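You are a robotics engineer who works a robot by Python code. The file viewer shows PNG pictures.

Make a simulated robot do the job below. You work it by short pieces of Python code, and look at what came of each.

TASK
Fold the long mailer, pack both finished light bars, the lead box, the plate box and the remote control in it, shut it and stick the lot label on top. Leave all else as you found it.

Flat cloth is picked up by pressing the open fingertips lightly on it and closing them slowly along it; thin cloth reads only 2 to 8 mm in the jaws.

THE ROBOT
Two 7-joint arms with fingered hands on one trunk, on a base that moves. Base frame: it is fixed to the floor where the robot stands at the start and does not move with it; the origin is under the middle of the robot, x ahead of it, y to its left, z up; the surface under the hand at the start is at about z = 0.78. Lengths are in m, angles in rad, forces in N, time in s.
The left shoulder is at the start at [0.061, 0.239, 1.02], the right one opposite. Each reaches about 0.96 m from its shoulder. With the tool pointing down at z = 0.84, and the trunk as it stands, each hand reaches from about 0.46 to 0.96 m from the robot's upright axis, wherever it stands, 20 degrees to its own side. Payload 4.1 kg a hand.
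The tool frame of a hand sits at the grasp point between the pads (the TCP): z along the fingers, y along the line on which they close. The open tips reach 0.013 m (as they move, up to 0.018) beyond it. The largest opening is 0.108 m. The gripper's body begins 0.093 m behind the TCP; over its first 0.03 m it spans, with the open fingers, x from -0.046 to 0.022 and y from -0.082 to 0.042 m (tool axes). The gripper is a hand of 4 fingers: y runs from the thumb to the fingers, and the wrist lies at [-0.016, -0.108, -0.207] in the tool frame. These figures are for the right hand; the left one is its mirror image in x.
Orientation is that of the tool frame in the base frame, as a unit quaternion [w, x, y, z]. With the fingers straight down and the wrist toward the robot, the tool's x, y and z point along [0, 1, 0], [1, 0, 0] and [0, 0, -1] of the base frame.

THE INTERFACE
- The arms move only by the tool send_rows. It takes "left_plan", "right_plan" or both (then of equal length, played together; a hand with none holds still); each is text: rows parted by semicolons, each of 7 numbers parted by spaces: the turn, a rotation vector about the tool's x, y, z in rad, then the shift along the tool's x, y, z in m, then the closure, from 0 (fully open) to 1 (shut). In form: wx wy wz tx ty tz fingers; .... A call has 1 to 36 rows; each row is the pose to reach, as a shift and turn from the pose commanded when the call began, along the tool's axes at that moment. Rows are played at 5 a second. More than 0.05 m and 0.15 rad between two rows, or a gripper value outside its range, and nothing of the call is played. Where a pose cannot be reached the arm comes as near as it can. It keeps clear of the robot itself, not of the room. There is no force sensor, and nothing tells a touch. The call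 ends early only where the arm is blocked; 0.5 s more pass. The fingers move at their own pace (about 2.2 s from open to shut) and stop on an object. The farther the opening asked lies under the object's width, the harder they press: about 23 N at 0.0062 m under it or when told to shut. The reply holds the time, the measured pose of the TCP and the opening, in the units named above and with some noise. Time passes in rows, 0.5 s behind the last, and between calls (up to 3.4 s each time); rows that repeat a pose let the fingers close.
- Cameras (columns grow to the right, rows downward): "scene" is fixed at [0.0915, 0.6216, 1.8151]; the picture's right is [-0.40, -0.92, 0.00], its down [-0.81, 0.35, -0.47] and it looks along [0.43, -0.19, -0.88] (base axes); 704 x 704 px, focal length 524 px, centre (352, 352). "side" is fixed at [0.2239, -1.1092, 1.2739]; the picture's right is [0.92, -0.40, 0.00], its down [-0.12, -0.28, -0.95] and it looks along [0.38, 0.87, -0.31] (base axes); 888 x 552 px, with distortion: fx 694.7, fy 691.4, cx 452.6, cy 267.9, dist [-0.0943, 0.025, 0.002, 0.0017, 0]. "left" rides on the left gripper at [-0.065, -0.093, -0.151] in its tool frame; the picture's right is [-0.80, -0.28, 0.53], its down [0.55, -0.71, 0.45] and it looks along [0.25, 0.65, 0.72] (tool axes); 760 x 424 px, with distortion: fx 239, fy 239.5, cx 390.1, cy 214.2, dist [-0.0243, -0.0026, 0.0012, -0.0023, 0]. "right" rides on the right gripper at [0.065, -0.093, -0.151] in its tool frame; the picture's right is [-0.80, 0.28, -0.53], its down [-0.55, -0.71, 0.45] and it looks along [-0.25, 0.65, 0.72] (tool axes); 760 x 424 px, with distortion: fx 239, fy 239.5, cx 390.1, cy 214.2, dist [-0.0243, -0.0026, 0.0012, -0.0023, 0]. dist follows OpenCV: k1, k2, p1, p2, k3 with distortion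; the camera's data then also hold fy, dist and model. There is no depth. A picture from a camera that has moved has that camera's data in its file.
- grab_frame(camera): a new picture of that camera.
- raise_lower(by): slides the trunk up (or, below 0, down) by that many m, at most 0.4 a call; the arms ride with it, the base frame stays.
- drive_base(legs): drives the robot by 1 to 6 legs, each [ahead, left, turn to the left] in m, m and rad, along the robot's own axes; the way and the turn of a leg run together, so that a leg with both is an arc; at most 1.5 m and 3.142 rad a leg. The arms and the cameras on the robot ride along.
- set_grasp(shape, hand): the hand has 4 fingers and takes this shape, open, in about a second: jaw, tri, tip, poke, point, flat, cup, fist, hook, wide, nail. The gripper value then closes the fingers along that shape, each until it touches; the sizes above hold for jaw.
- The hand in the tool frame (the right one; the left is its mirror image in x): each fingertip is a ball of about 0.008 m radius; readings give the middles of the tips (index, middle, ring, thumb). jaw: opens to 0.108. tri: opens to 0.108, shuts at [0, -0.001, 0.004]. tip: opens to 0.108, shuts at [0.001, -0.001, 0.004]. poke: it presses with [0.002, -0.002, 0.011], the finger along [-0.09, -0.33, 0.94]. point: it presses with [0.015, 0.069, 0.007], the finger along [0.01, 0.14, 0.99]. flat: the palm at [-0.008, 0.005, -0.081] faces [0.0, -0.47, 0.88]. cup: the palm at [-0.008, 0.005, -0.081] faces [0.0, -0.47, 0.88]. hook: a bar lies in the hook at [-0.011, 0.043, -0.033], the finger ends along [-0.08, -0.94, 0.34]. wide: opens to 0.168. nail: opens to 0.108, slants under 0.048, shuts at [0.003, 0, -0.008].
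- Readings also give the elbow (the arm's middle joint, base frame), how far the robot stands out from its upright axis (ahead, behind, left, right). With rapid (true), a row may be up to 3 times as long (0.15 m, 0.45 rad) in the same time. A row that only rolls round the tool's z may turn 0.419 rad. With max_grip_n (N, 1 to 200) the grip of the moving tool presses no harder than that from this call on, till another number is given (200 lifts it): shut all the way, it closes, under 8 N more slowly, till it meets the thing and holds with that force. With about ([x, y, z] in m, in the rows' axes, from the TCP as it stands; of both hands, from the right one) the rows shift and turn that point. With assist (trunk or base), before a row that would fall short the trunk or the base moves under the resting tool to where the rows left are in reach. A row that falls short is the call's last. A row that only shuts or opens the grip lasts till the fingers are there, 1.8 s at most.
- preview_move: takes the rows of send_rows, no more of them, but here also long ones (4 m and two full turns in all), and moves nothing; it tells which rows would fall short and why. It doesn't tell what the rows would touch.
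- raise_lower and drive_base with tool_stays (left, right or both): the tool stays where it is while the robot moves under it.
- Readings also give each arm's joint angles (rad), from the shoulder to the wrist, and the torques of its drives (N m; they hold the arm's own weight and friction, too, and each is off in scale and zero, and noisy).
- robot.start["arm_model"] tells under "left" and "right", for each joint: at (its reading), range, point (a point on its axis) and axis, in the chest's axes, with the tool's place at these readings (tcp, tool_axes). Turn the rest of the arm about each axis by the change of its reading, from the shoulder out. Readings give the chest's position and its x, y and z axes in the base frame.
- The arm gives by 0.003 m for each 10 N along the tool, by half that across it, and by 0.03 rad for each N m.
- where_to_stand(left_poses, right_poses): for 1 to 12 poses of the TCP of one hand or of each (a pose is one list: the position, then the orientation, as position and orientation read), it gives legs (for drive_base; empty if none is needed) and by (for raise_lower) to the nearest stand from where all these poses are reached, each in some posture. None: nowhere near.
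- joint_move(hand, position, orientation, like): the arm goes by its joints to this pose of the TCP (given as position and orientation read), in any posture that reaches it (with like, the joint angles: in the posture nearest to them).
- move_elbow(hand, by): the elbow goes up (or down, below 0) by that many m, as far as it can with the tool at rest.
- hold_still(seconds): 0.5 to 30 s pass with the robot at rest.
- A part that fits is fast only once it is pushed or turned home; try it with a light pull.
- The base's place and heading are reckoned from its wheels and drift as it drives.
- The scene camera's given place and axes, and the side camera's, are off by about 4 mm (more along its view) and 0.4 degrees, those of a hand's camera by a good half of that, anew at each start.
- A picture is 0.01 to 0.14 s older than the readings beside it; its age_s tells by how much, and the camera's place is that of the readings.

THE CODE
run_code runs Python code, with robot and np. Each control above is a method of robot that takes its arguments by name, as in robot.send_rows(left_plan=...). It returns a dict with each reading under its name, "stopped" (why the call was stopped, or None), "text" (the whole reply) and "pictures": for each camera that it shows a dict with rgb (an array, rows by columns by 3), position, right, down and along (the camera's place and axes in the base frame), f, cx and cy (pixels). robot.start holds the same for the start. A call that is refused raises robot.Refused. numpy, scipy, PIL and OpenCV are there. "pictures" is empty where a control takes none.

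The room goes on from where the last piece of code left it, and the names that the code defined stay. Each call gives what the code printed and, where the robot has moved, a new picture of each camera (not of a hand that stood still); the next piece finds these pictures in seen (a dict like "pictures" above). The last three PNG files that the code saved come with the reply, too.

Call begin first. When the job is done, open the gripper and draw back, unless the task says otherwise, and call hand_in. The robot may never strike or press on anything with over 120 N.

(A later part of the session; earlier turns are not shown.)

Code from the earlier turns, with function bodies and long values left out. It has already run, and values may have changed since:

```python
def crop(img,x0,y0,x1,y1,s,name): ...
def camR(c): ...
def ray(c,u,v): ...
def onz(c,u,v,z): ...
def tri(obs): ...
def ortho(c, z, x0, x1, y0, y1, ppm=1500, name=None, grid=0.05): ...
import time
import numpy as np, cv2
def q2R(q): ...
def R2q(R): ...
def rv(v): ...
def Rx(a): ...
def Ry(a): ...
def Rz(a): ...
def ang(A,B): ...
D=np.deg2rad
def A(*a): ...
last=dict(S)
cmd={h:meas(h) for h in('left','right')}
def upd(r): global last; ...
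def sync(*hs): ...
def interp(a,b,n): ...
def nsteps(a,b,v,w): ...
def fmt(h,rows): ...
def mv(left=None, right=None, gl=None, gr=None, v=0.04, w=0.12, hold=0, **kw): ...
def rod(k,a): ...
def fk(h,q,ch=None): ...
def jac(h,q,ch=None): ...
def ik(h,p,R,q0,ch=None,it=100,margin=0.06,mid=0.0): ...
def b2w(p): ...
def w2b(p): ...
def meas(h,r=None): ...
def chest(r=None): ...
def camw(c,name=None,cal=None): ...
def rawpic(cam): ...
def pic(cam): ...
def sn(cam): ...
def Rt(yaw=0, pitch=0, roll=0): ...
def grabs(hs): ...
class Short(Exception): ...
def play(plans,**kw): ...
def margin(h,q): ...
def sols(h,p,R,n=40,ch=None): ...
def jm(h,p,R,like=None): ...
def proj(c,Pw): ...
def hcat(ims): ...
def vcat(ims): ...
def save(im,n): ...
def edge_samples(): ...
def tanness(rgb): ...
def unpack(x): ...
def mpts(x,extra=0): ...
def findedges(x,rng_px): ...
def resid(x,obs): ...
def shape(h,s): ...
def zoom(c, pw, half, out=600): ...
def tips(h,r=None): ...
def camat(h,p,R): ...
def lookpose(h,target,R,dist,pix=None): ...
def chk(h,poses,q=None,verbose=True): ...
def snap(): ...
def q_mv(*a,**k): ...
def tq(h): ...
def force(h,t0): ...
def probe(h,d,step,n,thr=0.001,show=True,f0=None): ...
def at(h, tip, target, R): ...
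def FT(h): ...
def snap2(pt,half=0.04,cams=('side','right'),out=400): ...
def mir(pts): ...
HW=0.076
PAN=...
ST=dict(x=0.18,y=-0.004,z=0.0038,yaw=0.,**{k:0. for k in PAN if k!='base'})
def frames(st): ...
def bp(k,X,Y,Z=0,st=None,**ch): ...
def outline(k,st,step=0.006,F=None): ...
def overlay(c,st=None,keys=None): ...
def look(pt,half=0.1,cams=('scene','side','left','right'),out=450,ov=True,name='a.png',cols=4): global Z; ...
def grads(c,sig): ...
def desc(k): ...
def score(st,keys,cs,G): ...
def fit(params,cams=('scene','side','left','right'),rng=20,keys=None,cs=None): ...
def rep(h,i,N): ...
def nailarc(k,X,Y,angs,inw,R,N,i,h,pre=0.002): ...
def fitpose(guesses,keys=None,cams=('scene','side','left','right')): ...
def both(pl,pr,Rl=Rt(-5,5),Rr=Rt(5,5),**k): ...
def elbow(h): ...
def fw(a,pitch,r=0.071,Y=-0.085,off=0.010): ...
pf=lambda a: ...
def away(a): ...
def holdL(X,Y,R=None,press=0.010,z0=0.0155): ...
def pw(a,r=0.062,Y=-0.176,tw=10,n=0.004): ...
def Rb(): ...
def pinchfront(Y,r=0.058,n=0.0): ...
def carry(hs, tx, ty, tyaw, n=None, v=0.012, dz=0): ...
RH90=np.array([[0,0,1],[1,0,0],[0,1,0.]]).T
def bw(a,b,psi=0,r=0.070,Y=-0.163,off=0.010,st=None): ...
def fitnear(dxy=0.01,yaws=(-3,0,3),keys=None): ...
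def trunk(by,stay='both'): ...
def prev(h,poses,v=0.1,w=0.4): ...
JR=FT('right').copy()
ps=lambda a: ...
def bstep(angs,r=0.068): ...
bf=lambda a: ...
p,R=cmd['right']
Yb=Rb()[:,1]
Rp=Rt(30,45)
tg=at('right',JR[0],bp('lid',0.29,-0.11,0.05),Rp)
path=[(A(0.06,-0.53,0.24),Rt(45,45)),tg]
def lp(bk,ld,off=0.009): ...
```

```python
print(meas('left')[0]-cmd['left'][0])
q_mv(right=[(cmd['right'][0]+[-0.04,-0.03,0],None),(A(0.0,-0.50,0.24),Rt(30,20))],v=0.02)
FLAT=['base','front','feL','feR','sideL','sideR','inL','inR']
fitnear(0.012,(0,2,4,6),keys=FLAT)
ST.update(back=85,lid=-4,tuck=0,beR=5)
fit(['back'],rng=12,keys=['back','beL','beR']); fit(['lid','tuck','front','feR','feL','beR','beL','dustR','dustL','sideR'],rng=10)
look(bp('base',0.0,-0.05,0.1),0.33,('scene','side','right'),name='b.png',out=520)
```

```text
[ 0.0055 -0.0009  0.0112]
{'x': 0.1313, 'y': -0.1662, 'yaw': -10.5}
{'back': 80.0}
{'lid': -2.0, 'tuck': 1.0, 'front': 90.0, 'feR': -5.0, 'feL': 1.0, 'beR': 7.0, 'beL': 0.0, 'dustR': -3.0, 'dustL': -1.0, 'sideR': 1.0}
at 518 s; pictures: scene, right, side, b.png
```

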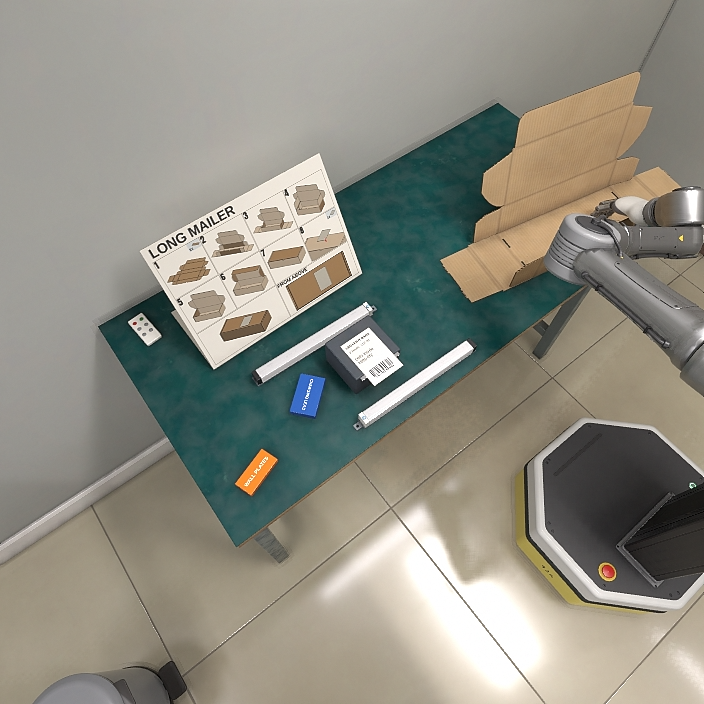

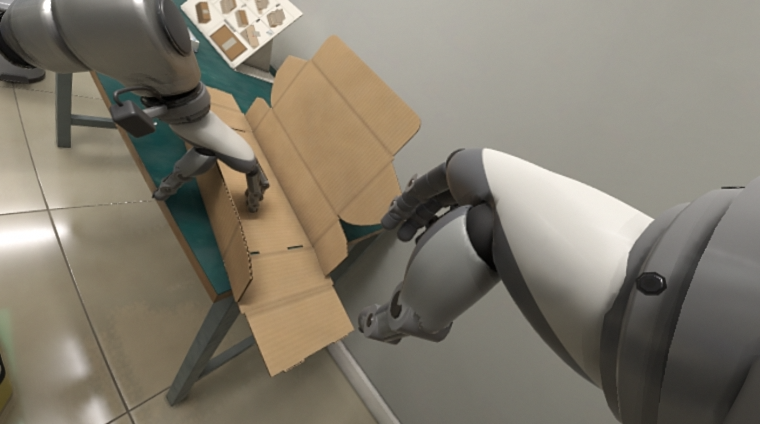

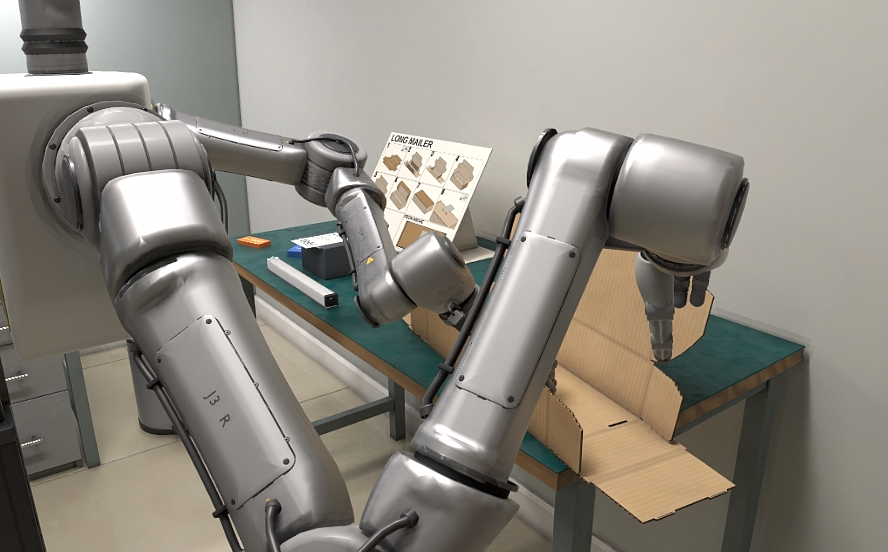

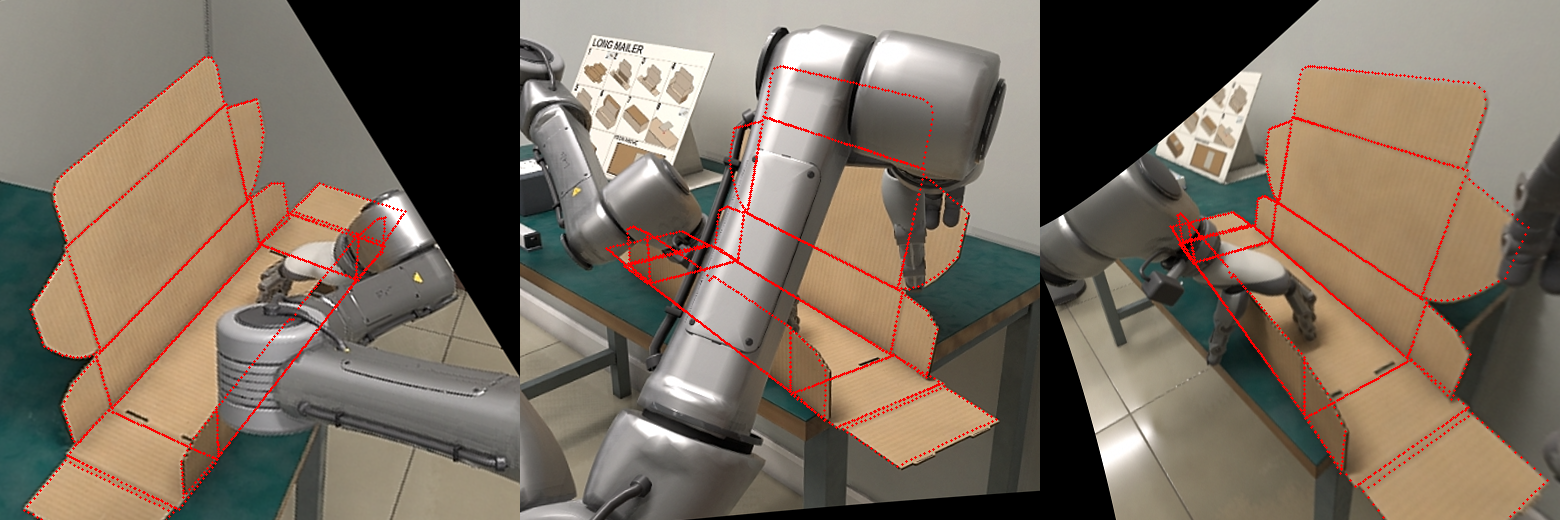

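```python
MCP=[A(0.013,0.036,-0.083),A(-0.012,0.037,-0.087),A(-0.036,0.031,-0.087)]
def handsph(h,ft=None):
    ft=np.array(FT(h) if ft is None else ft,float).copy(); m=-1 if h=='left' else 1; ft[:,0]*=m; S_=[]
    for i,n in enumerate(('index','middle','ring')):
        a,b=MCP[i],ft[i]; d=np.linalg.norm(b-a); L=0.096; bul=np.sqrt(max(L*L-d*d,0))/2*0.85
        u=(b-a)/d; nrm=A(0,u[2],-u[1]); nrm/=np.linalg.norm(nrm)
        if d<0.07:
            pts=[a,a+A(0,0.002,0.048),A(b[0],0.005,-0.03),b]
        else: pts=[a,a+(b-a)*0.52+nrm*bul,a+(b-a)*0.8+nrm*bul*0.55,b]
        for j in range(3):
            for t in(0,.5): S_.append((n,pts[j]+(pts[j+1]-pts[j])*t,0.010 if j==0 else 0.009))
        S_.append((n+'_tip',b,0.008))
    a,b=A(0.006,-0.04,-0.098),ft[3]; d=np.linalg.norm(b-a); bul=np.sqrt(max(0.107**2-d*d,0))/2*0.85; u=(b-a)/d; nrm=A(0,-u[2],u[1]); nrm/=np.linalg.norm(nrm)
    p1=a+(b-a)*0.52+nrm*bul*0.9; p2=a+(b-a)*0.81+nrm*bul*0.9
    S_+=[('thumbbase',a,0.014),('thumbbase',a+(p1-a)*.45,0.019),('thumb',p1,0.013),('thumb',(p1+p2)/2,0.010),('thumb',p2,0.010),('thumb_tip',b,0.008)]
    for y,z,r in((0.025,-0.091,0.014),(0.0,-0.104,0.017),(-0.025,-0.118,0.019),(-0.048,-0.135,0.02)):
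        for x in(0.006,-0.013,-0.032): S_.append(('palm',A(x,y,z),r))
    S_+=[('flange',A(-0.016,-0.072,-0.159),0.042),('wrist',A(-0.016,-0.108,-0.207),0.068),('cam',A(0.065,-0.096,-0.155),0.022)]
    return [s[0] for s in S_],np.array([s[1] for s in S_])*[m,1,1],np.array([s[2] for s in S_])
def polydist(P2,poly):
    a=np.array(poly); b=np.roll(a,-1,0); e=b-a
    t=np.clip(((P2[:,None]-a)*e).sum(2)/(e*e).sum(1),0,1); d=np.linalg.norm(P2[:,None]-a-t[...,None]*e,axis=2).min(1)
    y=P2[:,None,1]; x=P2[:,None,0]; cr=((a[:,1]>y)!=(b[:,1]>y))&(x<e[:,0]*(y-a[:,1])/(e[:,1]+1e-12)+a[:,0])
    return np.where(cr.sum(1)%2==1,0,d)
OBS={'table':(A(0,-0.372,-0.03),A(0.605,0.92,0.002)),'wall':(A(0.62,-2,-1),A(1,2,2)),'disp':(A(0.07,0.385,0),A(0.26,0.52,0.075)),'guide':(A(0.355,0.34,0),A(0.56,0.78,0.3)),
 'bar1':(A(0.02,0.265,0),A(0.056,0.59,0.032)),'bar2':(A(0.245,0.375,0),A(0.28,0.71,0.032))}
def armsph(h,p,R,q,ft):
    n,c,r=handsph(h,ft); c=p+c@R.T
    if q is not None:
        pts=fk(h,q)[2]; w=pts[5]; e=pts[3]
        ex=[e+(w-e)*t for t in(0,.25,.45,.65,.85)]
        n=n+['elbow']+['forearm']*4; c=np.vstack([c,ex]); r=np.r_[r,0.075,0.055,0.048,0.048,0.048]
    return n,c,r
def clear(h,poses,sts=None,ft=None,ign=(),lim=0.012,other=None,top=8):
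    # poses: way points; sts: box state at each way point
    q=np.array(last[h+'_joint angles']); cur=cmd[h]; o='left' if h=='right' else 'right'; res={}; cs=dict(ST); worst=9
    on,oc,orr=armsph(o,*(other or cmd[o]),None if other else np.array(last[o+'_joint angles']),None)
    for wi,tg in enumerate(poses):
        n_=nsteps(cur,tg,0.015,0.1); ts={**cs,**(sts[wi] if sts and sts[wi] else {})}
        for i,(p,R) in enumerate(interp(cur,tg,n_)):
            f=(i+1)/n_; st={k:cs[k]+(ts[k]-cs[k])*f for k in cs}; F=frames(st)
            q,e,a=ik(h,p,R,q,it=15,mid=0.02,margin=0.03); worst=min(worst,margin(h,q))
            if e>0.003 or a>0.03: res[('REACH','wp%d'%wi)]=(-e,wi)
            n,c,r=armsph(h,p,R,q,ft); dd={}
            for k in PAN:
                l=(c-F[k][1])@F[k][0]; dd[k]=np.hypot(polydist(l[:,:2],PAN[k][3]),l[:,2]+0.001)-r-0.001
            for k,(lo,hi) in OBS.items(): dd[k]=np.linalg.norm(np.maximum(0,np.maximum(lo-c,c-hi)),axis=1)-r
            dd['other']=(np.linalg.norm(c[:,None]-oc,axis=2)-orr).min(1)-r
            for k,d in dd.items():
                for j in np.where(d<lim)[0]:
                    if (n[j],k) in ign or n[j] in ign or k in ign: continue
                    if d[j]<res.get((n[j],k),(9,))[0]: res[(n[j],k)]=(d[j],wi)
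        cur=tg; cs=ts
    print(h,'margin %.2f'%worst,'|','; '.join(f'{a}-{b} {v[0]*1000:.0f}@{v[1]}' for (a,b),v in sorted(res.items(),key=lambda kv:kv[1][0])[:top]) or 'clear')
angs=[78,88,98,106,112]
bf=lambda a:np.interp(a,[0,90,120],[-3,66.75,84])
pre=bw(74,68,-5,Y=-0.29,r=0.068)
path=[(pre[0]+[-0.04,-0.03,0.12],pre[1]),pre,bw(74,68,-5,Y=-0.162,r=0.068)]+[bw(a,max(68,bf(a)),min(-5,ps(a)),Y=-0.162,r=0.068) for a in angs]
sts=[None]*3+[dict(back=max(a,80)) for a in angs]
t=time.time(); clear('right',path,sts,top=14); print(time.time()-t)
fit(['back'],rng=5)
```

```text
right margin 0.34 | palm-beR -5@4; ring_tip-back -1@6; ring-beR 1@4; ring-back 2@7; middle_tip-lid 4@4; middle_tip-back 4@4; ring_tip-beR 6@2; middle-lid 7@4; middle-back 7@4; index_tip-lid 7@3; middle-dustR 8@4; ring_tip-lid 8@7; middle_tip-dustR 9@2; middle_tip-beR 10@2
0.23296332359313965
{'back': 80.0}
at 518 s; pictures: none, as the robot has not moved
```

```python
q_mv(right=path[:2]); q_mv(right=bw(74,68,-5,Y=-0.164,r=0.068),v=0.015)
q_mv(right=[bw(a,max(68,bf(a)),min(-5,ps(a)),Y=-0.164,r=0.068) for a in angs],v=0.006,w=0.06)
ST['back']=111; fit(['x','y','yaw'],keys=FLAT); fit(['back'],rng=8)
upd(robot.hold_still(seconds=25)); fit(['back'],rng=5)
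q_mv(right=[bw(a,np.interp(a,[75,112],[70,79]),-7,Y=-0.164,r=0.068) for a in (102,92,82)],v=0.006,w=0.08)
ST['back']=88; fit(['back'],rng=10); fit(['lid','beR'],rng=8)
```

```text
{'x': 0.1316, 'y': -0.165, 'yaw': -10.8}
{'back': 111.0}
{'back': 112.0}
{'back': 93.0}
{'lid': -3.0, 'beR': 11.0}
at 555 s; pictures: scene, right, side
```

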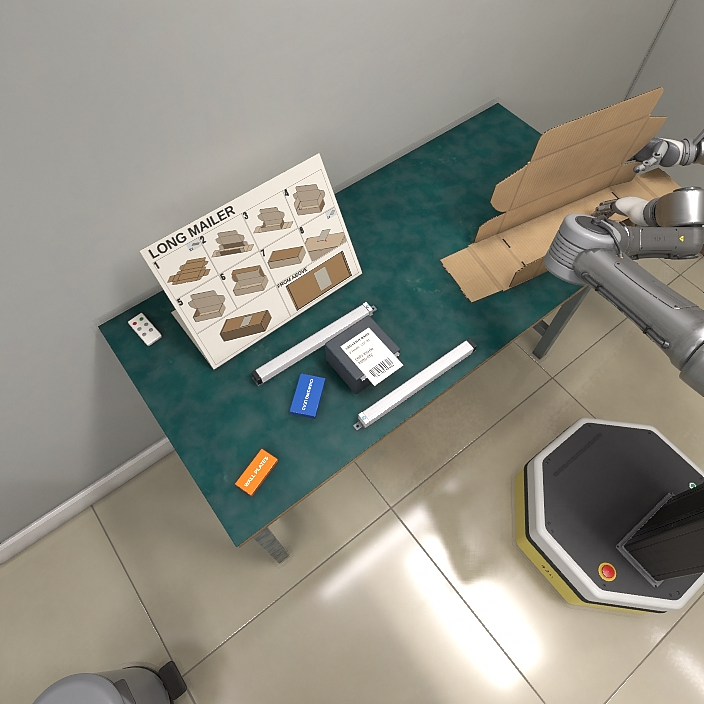

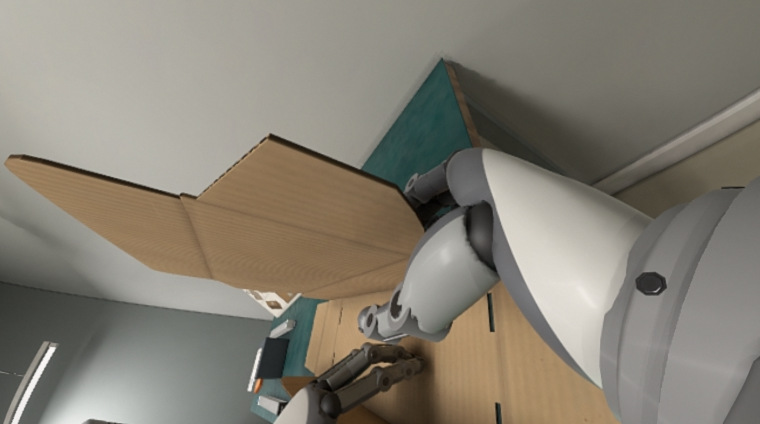

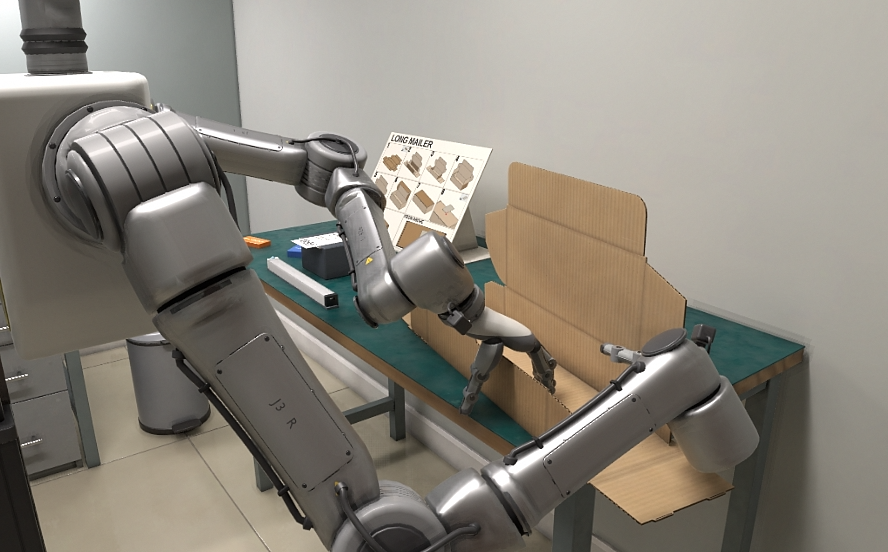

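```python
p,R=cmd['right']; Yb=Rb()[:,1]
q_mv(right=(p-Yb*0.10+[0,0,0.005],R),v=0.02)
fit(['back'],rng=8); fit(['lid','beR'],rng=8)
upd(robot.hold_still(seconds=15))
fit(['x','y','yaw'],keys=FLAT); fit(['back'],rng=8); fit(['lid','beR','front'],rng=8)
look(bp('base',0.0,-0.05,0.1),0.25,('scene','side','right'),name='b.png',out=520)
```

```text
{'back': 93.0}
{'lid': -3.0, 'beR': 6.0}
{'x': 0.1302, 'y': -0.166, 'yaw': -11.0}
{'back': 93.0}
{'lid': -3.0, 'beR': 6.0, 'front': 90.0}
at 571 s; pictures: scene, right, side, b.png
```

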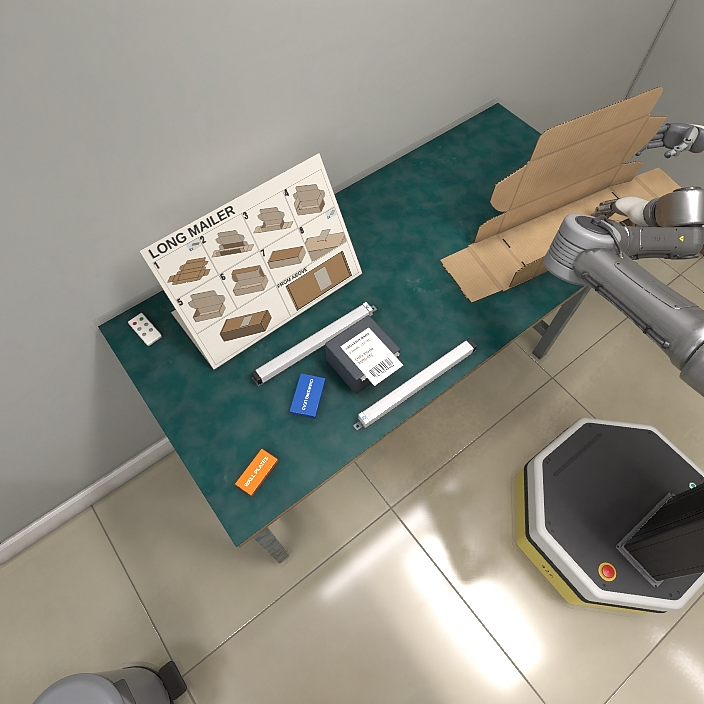

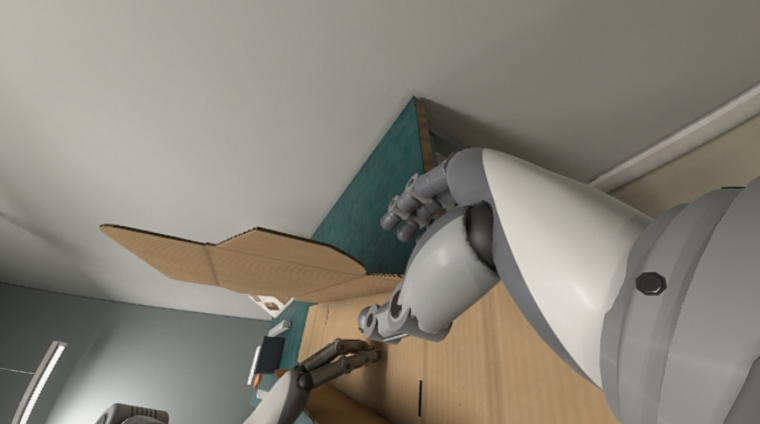

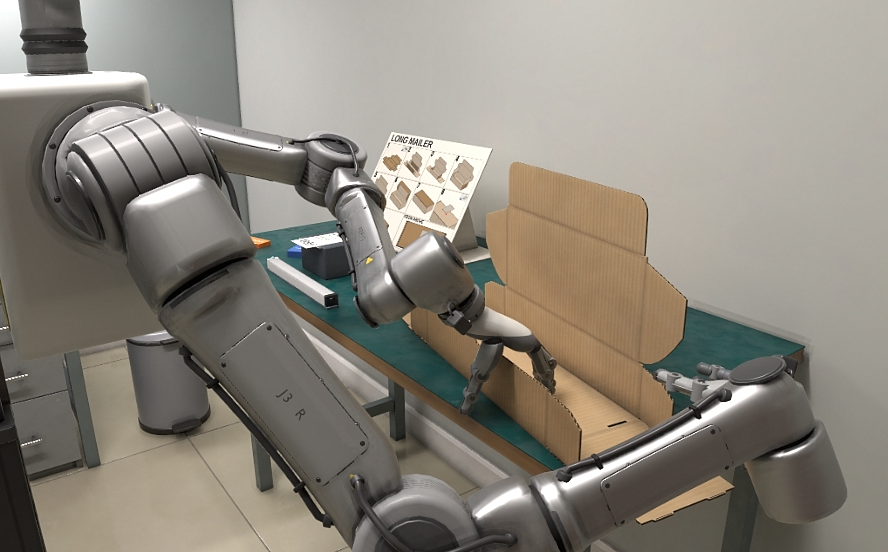

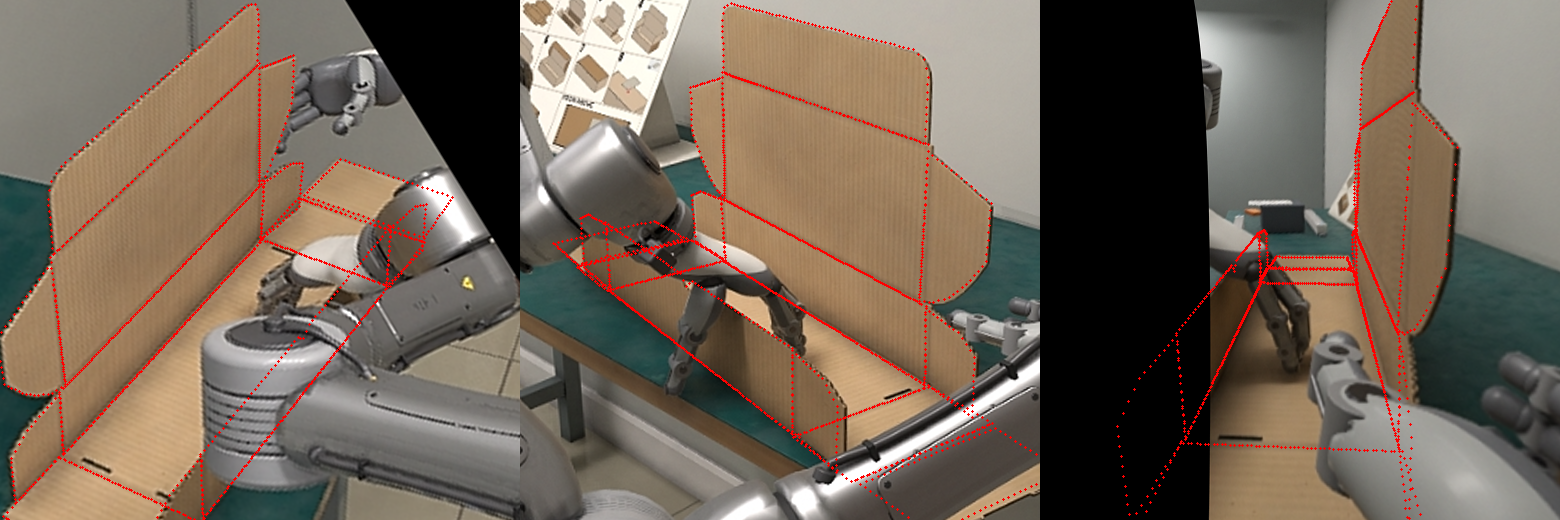

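```python
Rq=Rz(D(ST['yaw']-28))@RH90@Ry(D(0))
Rq=Rz(D(ST['yaw']-28))@rod(A(1,0,0),D(-15))@RH90
def tp(a,off=0.009,Y=-0.158): return at('right',JR[3],bp('back',HW+0.074,Y,off,back=a),Rq)
path=[tp(93,0.02,-0.28),tp(93,0.02),tp(93),tp(86)]
clear('right',path,[None,None,None,dict(back=86)])
```

```text
right margin 0.57 | thumb_tip-back 1@2; thumb_tip-lid 4@2; thumb_tip-beR 6@1; wrist-feR 8@2; palm-beR 9@1; thumb_tip-dustR 11@2
at 571 s; pictures: none, as the robot has not moved
```

```python
q_mv(right=path[:2],v=0.02); q_mv(right=path[2:],v=0.004)
ST['back']=87; fit(['back'],rng=8)
upd(robot.hold_still(seconds=15)); fit(['back'],rng=5)
q_mv(right=[tp(93,0.02),tp(93,0.02,-0.29)],v=0.02)
fit(['back'],rng=8); fit(['lid','beR','front'],rng=8)
```

```text
{'back': 90.0}
{'back': 89.0}
{'back': 89.0}
{'lid': -3.0, 'beR': 3.0, 'front': 90.0}
at 593 s; pictures: scene, right, side
```

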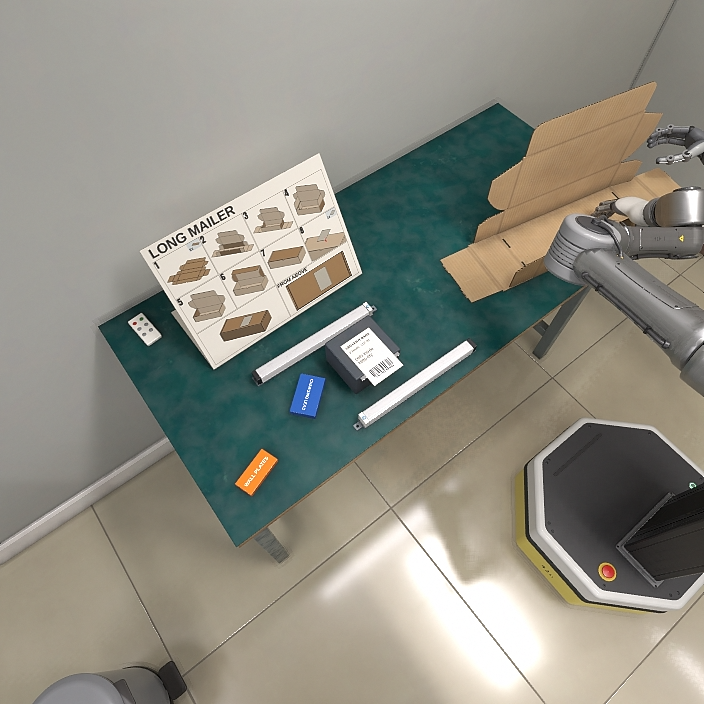

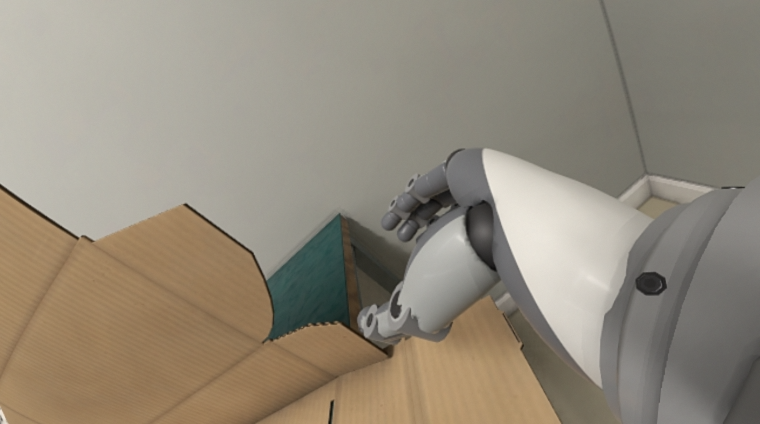

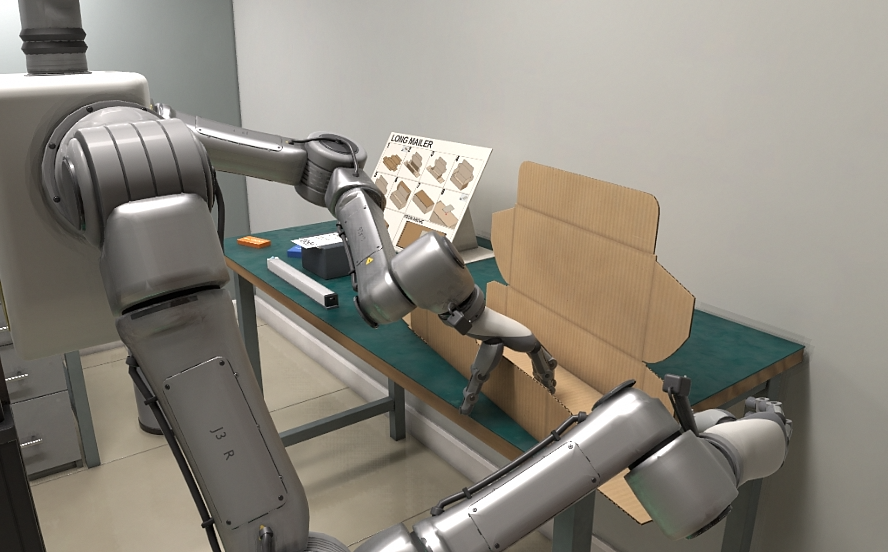

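```python
p,R=cmd['right']; q_mv(right=(p-Rb()[:,1]*0.06+[0,0,0.06],R))
q_mv(right=(cmd['right'][0],Rt(ST['yaw']+90,45)))
shape('right','point'); q_mv(right=cmd['right'],hold=4); PT=FT('right').copy(); print(PT,last['right_joint angles'])
def earpose(h,k,a,yaw,pitch=45,r=0.056,hz=0.052,off=0.0095):
    s=1 if k[-1]=='L' else -1; X=(HW+hz)*(1 if k[0]=='b' else -1)
    return at(h,FT(h)[0] if h!='right' else PT[0],bp(k,X,s*(0.18+r),-off-0.001,**{k:a}),Rt(ST['yaw']-s*yaw,pitch))
yb=lambda a:np.interp(a,[0,40,112],[100,90,65])
angs=list(range(0,111,10))+[113]
p0=earpose('right','beR',-8,100)
path=[(p0[0]-Rb()[:,1]*0.05,p0[1]),p0]+[earpose('right','beR',a,yb(a)) for a in angs]
clear('right',path,[None,None]+[dict(beR=max(a,3)) for a in angs])
```

```text
NOTE: ['right hand out of reach, approached as far as the arm can: row 13 (row 13: joint 6 at its end (1 is at the shoulder); short by 0.002 m and 0.052 rad)']
right at [ 0.1422 -0.5481  0.14  ] aim [ 0.1446 -0.5464  0.1414] ang 0.41338393025812625 [0.815, 0.885, 0.663, 0.394, 1.609, -1.979, -1.285]
Traceback (most recent call last):
  File "code54", line 3, in <module>
    q_mv(right=(cmd['right'][0],Rt(ST['yaw']+90,45)))
    ~~~~^^^^^^^^^^^^^^^^^^^^^^^^^^^^^^^^^^^^^^^^^^^^^
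  File "code17", line 6, in q_mv
    with contextlib.redirect_stdout(f): mv(*a,**k)
                                        ~~^^^^^^^^
  File "code4", line 20, in mv
    ok=play(plans,**kw)
  File "code8", line 19, in play
    raise Short(str(r['stopped']))
Short: None
at 598 s; pictures: scene, right, side
```

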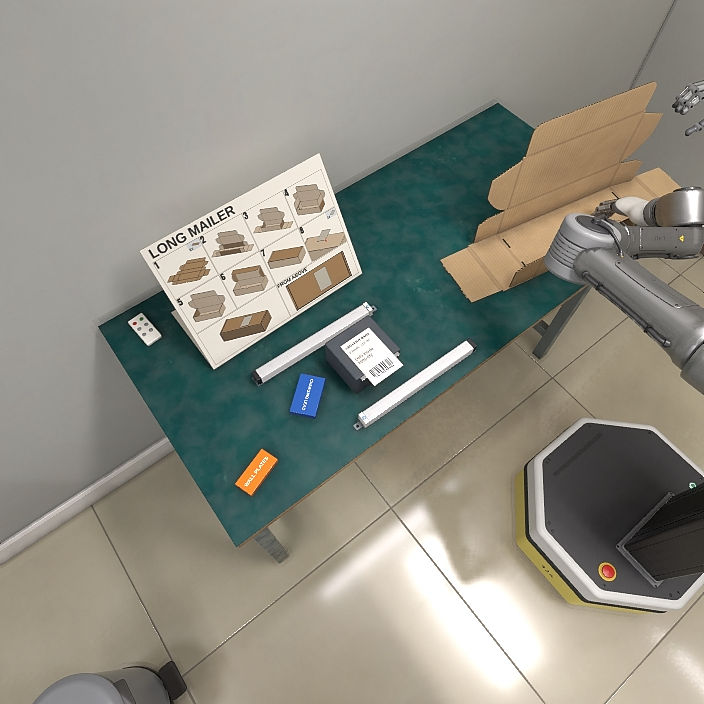

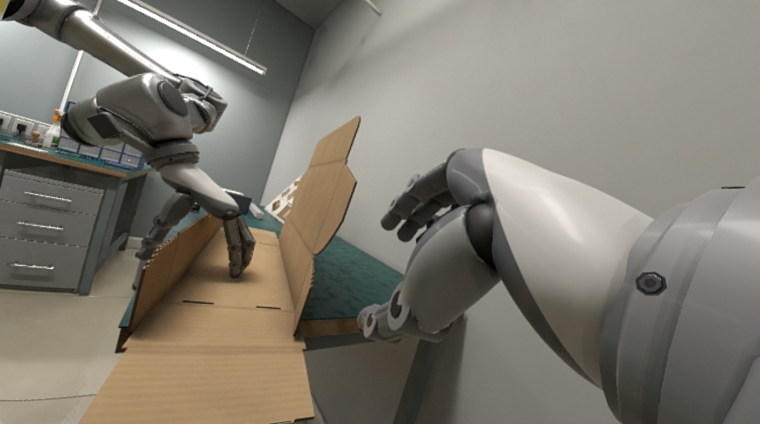

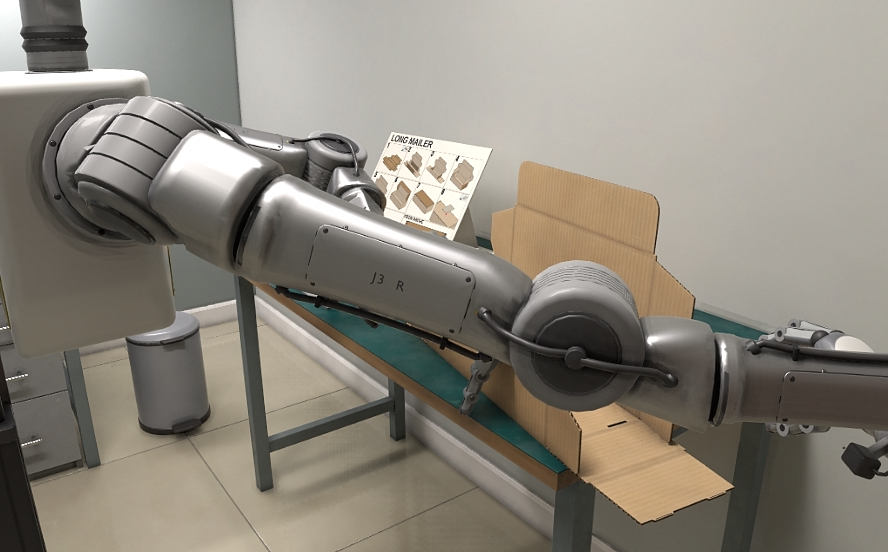

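```python
_play=play
def play(plans,**kw):
    n=max(len(v) for v in plans.values())
    pl={h:v+[v[-1]]*(n-len(v)) for h,v in plans.items()}
    big=any(np.linalg.norm(p-cmd[h][0])>0.02 or ang(R,cmd[h][1])>0.1 for h,v in pl.items() for p,R,g in v)
    if big and all(ang(R,cmd[h][1])<2.8 for h,v in pl.items() for p,R,g in v):
        idx=sorted(set(np.linspace(0,n-1,min(n,18)).round().astype(int)))
        t=robot.preview_move(**{h+'_plan':fmt(h,[v[i] for i in idx]) for h,v in pl.items()})['text']
        if not t.startswith('every row is in reach'): raise Short('preview: '+t[:600])
    return _play(plans,**kw)
def elb(h,by):
    r=upd(robot.move_elbow(hand=h,by=by)); print(h,'elbow',elbow(h),r[h+'_joint angles'],r['stopped'])
path=[(A(0.04,-0.50,0.20),Rt(25,20))]
clear('right',path); q_mv(right=path)
q_mv(left=(cmd['left'][0]+[0,0,0.11],None),v=0.02)
trunk(0.10); elb('right',0.25); elb('left',0.05)
```

```text
right margin 0.12 | clear
trunk None [-0.4696 -0.007   0.4814] [-0.767, 0.173]
right elbow [-0.449  -0.623   0.4235] [-0.374, 1.401, 0.098, 2.103, 1.398, -0.424, -0.098] None
left elbow [-0.009   0.1316  0.4586] [1.541, 0.106, -1.789, 1.71, 0.771, -1.236, 1.951] None
at 606 s; pictures: scene, right, left, side
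```

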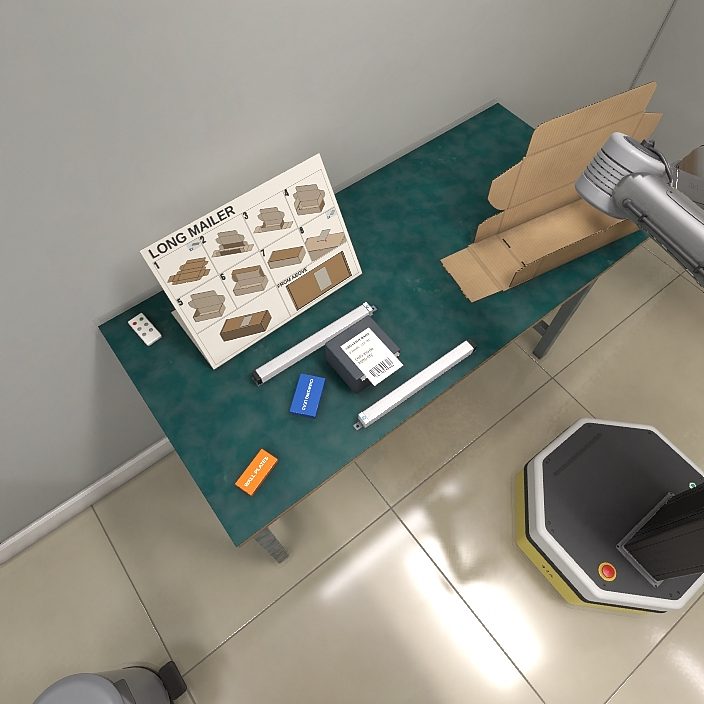

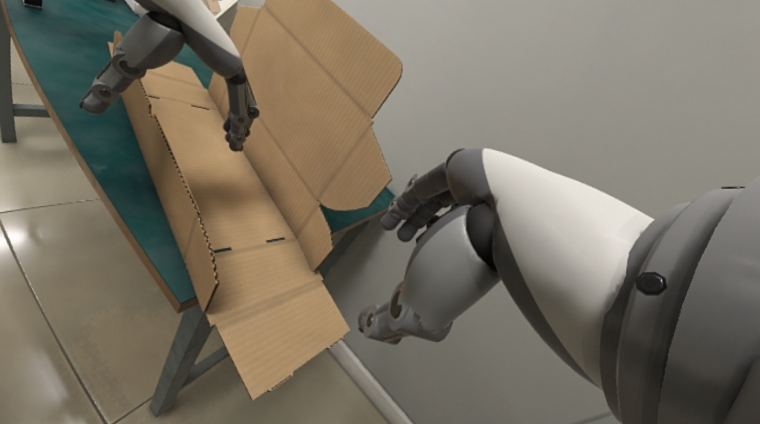

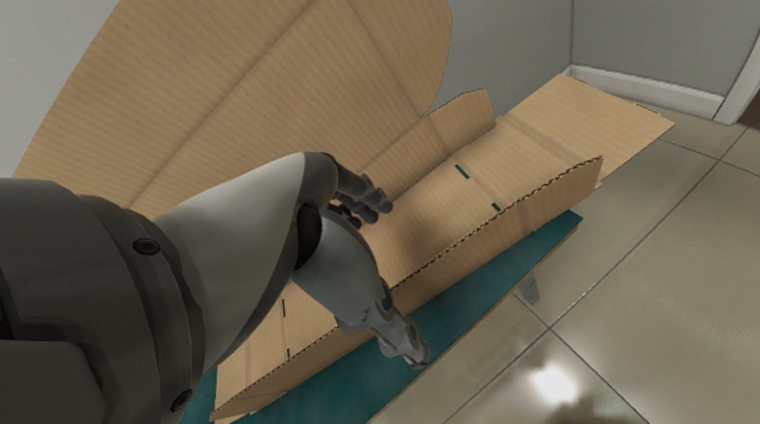

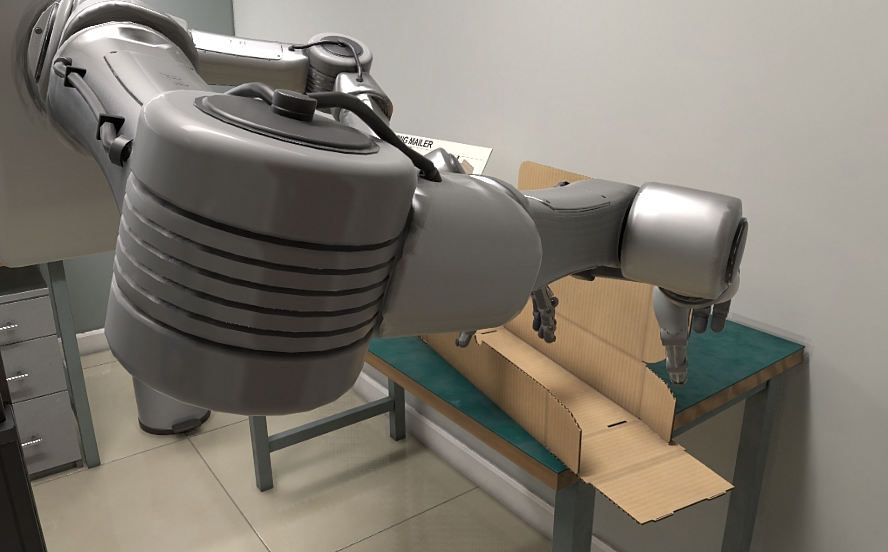

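```python
fit(['x','y','yaw'],keys=FLAT)
def movebox(tx,ty,tyaw,Yl=0.11,Yr=-0.12,up=0.125):
    q_mv(left=pinchfront(Yl,up),right=pinchfront(Yr,up),gl=0.5,gr=0.5,hold=1)
    q_mv(left=pinchfront(Yl),right=pinchfront(Yr),v=0.015)
    q_mv(gl=1.0,gr=1.0,hold=1,max_grip_n=20)
    carry(['left','right'],tx,ty,tyaw,v=0.01)
    q_mv(gl=0.45,gr=0.45,hold=1)
    q_mv(left=(cmd['left'][0]+[0,0,0.07],None),right=(cmd['right'][0]+[0,0,0.07],None))
clear('left',[pinchfront(0.11,0.125)]); clear('right',[pinchfront(-0.12,0.125)],other=pinchfront(0.11,0.125))
movebox(0.135,-0.10,0)
fitnear(0.005,(-1,0,1),keys=FLAT); fit(['back'],rng=6); fit(['lid','front','feL','feR','beL','beR'],rng=6)
print(last['left_joint angles'],last['right_joint angles'])
```

```text
{'x': 0.1295, 'y': -0.1692, 'yaw': -10.5}
left margin 0.43 | clear
right margin 0.13 | clear
{'x': 0.1327, 'y': -0.0965, 'yaw': 0.0}
{'back': 89.0}
{'lid': -2.0, 'front': 86.0, 'feL': -1.0, 'feR': -2.0, 'beL': -2.0, 'beR': 6.0}
[1.433, 0.637, -1.892, 2.208, 0.524, -1.405, 2.182] [0.298, 0.649, -0.63, 2.293, 0.218, -1.627, 0.92]
at 619 s; pictures: scene, right, left, side
```

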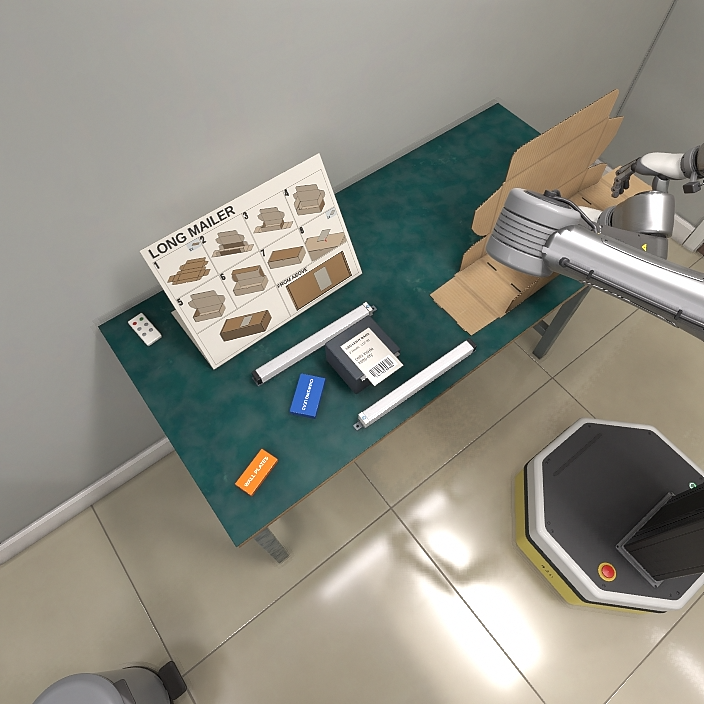

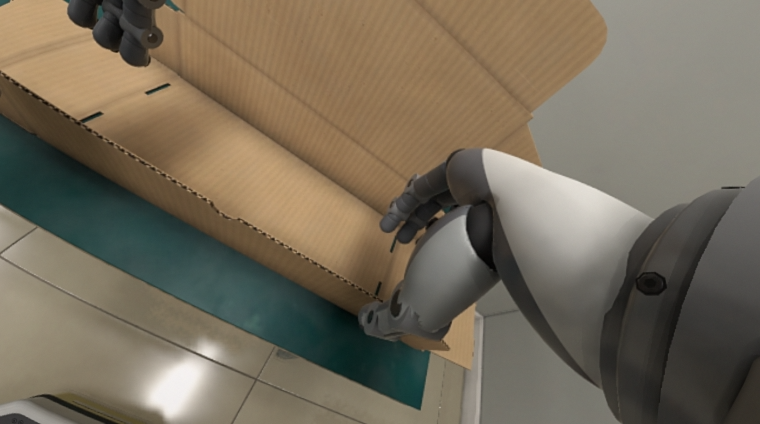

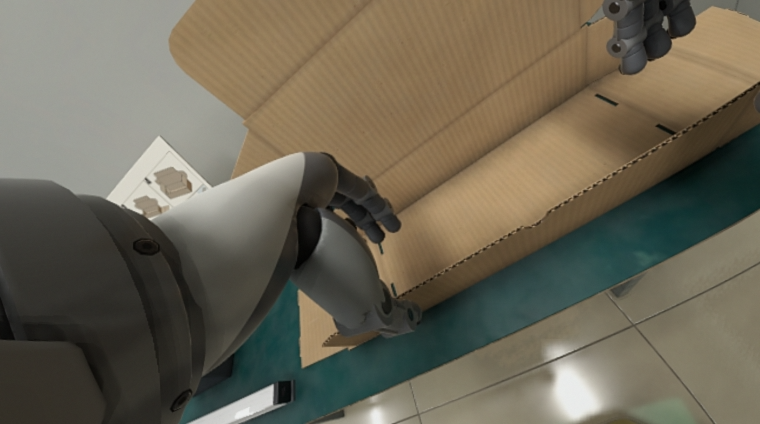

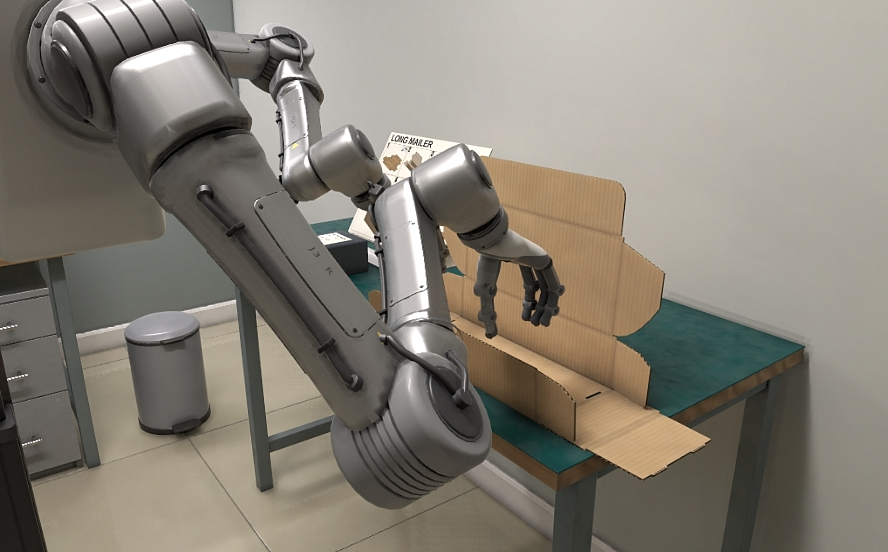

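```python
def straddle(h,Y,press=0.008,X=-0.066):
    Rh=Rt(ST['yaw'],-3); p=bp('base',X,Y); p[2]=0
    q_mv(**{h:(p+[0,0,max(0.125,cmd[h][0][2])],Rh),'g'+h[0]:0.0},hold=1)
    q_mv(**{h:(p+[0,0,0.02],Rh)},v=0.025); q_mv(**{h:(p+[0,0,0.0165-press],Rh)},v=0.003)
    print('hold err',np.round((meas(h)[0]-cmd[h][0])*1000,1),np.round(tips(h)[:,2]*1000,1))
straddle('left',0.03)
path=[(A(0.05,-0.40,0.17),Rt(40,15))]; q_mv(right=path)
shape('right','point'); q_mv(right=cmd['right'],hold=4); PT={'right':FT('right').copy()}; print(PT,last['right_joint angles'])
fit(['x','y','yaw'],keys=FLAT)
def earpose(h,k,a,yaw,pitch=22,r=0.057,hz=0.05,off=0.0095):
    s=1 if k[-1]=='L' else -1; X=(HW+hz)*(1 if k[0]=='b' else -1)
    return at(h,PT[h][0],bp(k,X,s*(0.18+r),-off-0.001,**{k:a}),Rt(ST['yaw']-s*yaw,pitch))
yb=lambda a:np.interp(a,[0,40,112],[98,90,65])
angs=list(range(0,111,10))+[113]
p0=earpose('right','beR',-10,98)
path=[(p0[0]-Rb()[:,1]*0.05+[-0.02,0,0.05],Rt(80,22)),(p0[0]-Rb()[:,1]*0.04,p0[1]),p0]+[earpose('right','beR',a,yb(a)) for a in angs]
clear('right',path,[None]*3+[dict(beR=max(a,6)) for a in angs]); prev('right',path);
```

```text
hold err [ 1.  -0.4  9.7] [13.1 13.  17.3 17. ]
right point None [[0.0152, 0.0721, -0.0021], [-0.0107, -0.008, -0.0553], [-0.0263, -0.0112, -0.0624], [0.0111, 0.0347, -0.0283]] 0.0
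{'right': array([[ 0.0155,  0.068 , -0.0002],
       [-0.0107, -0.0082, -0.0602],
       [-0.0273, -0.0097, -0.068 ],
       [ 0.0109,  0.0341, -0.0306]])} [-0.044, 1.346, -0.208, 2.154, 1.388, -0.586, -0.187]
{'x': 0.1335, 'y': -0.0986, 'yaw': -0.1}
right margin 0.03 | REACH-wp1 -95@1; REACH-wp2 -80@2; REACH-wp3 -75@3; REACH-wp15 -64@15; REACH-wp14 -62@14; REACH-wp4 -62@4; REACH-wp13 -51@13; REACH-wp5 -50@5
18 right hand would fall short: row 3, 4, 5, 6, 7, 8, 9, 10 (row 3: the arm is stretched; short by 0.022 m and 0.07 rad; another posture of the arm reaches the last pose; with assist the robot looks for a place from which the rows are in reach)
at 628 s; pictures: scene, right, left, side
```

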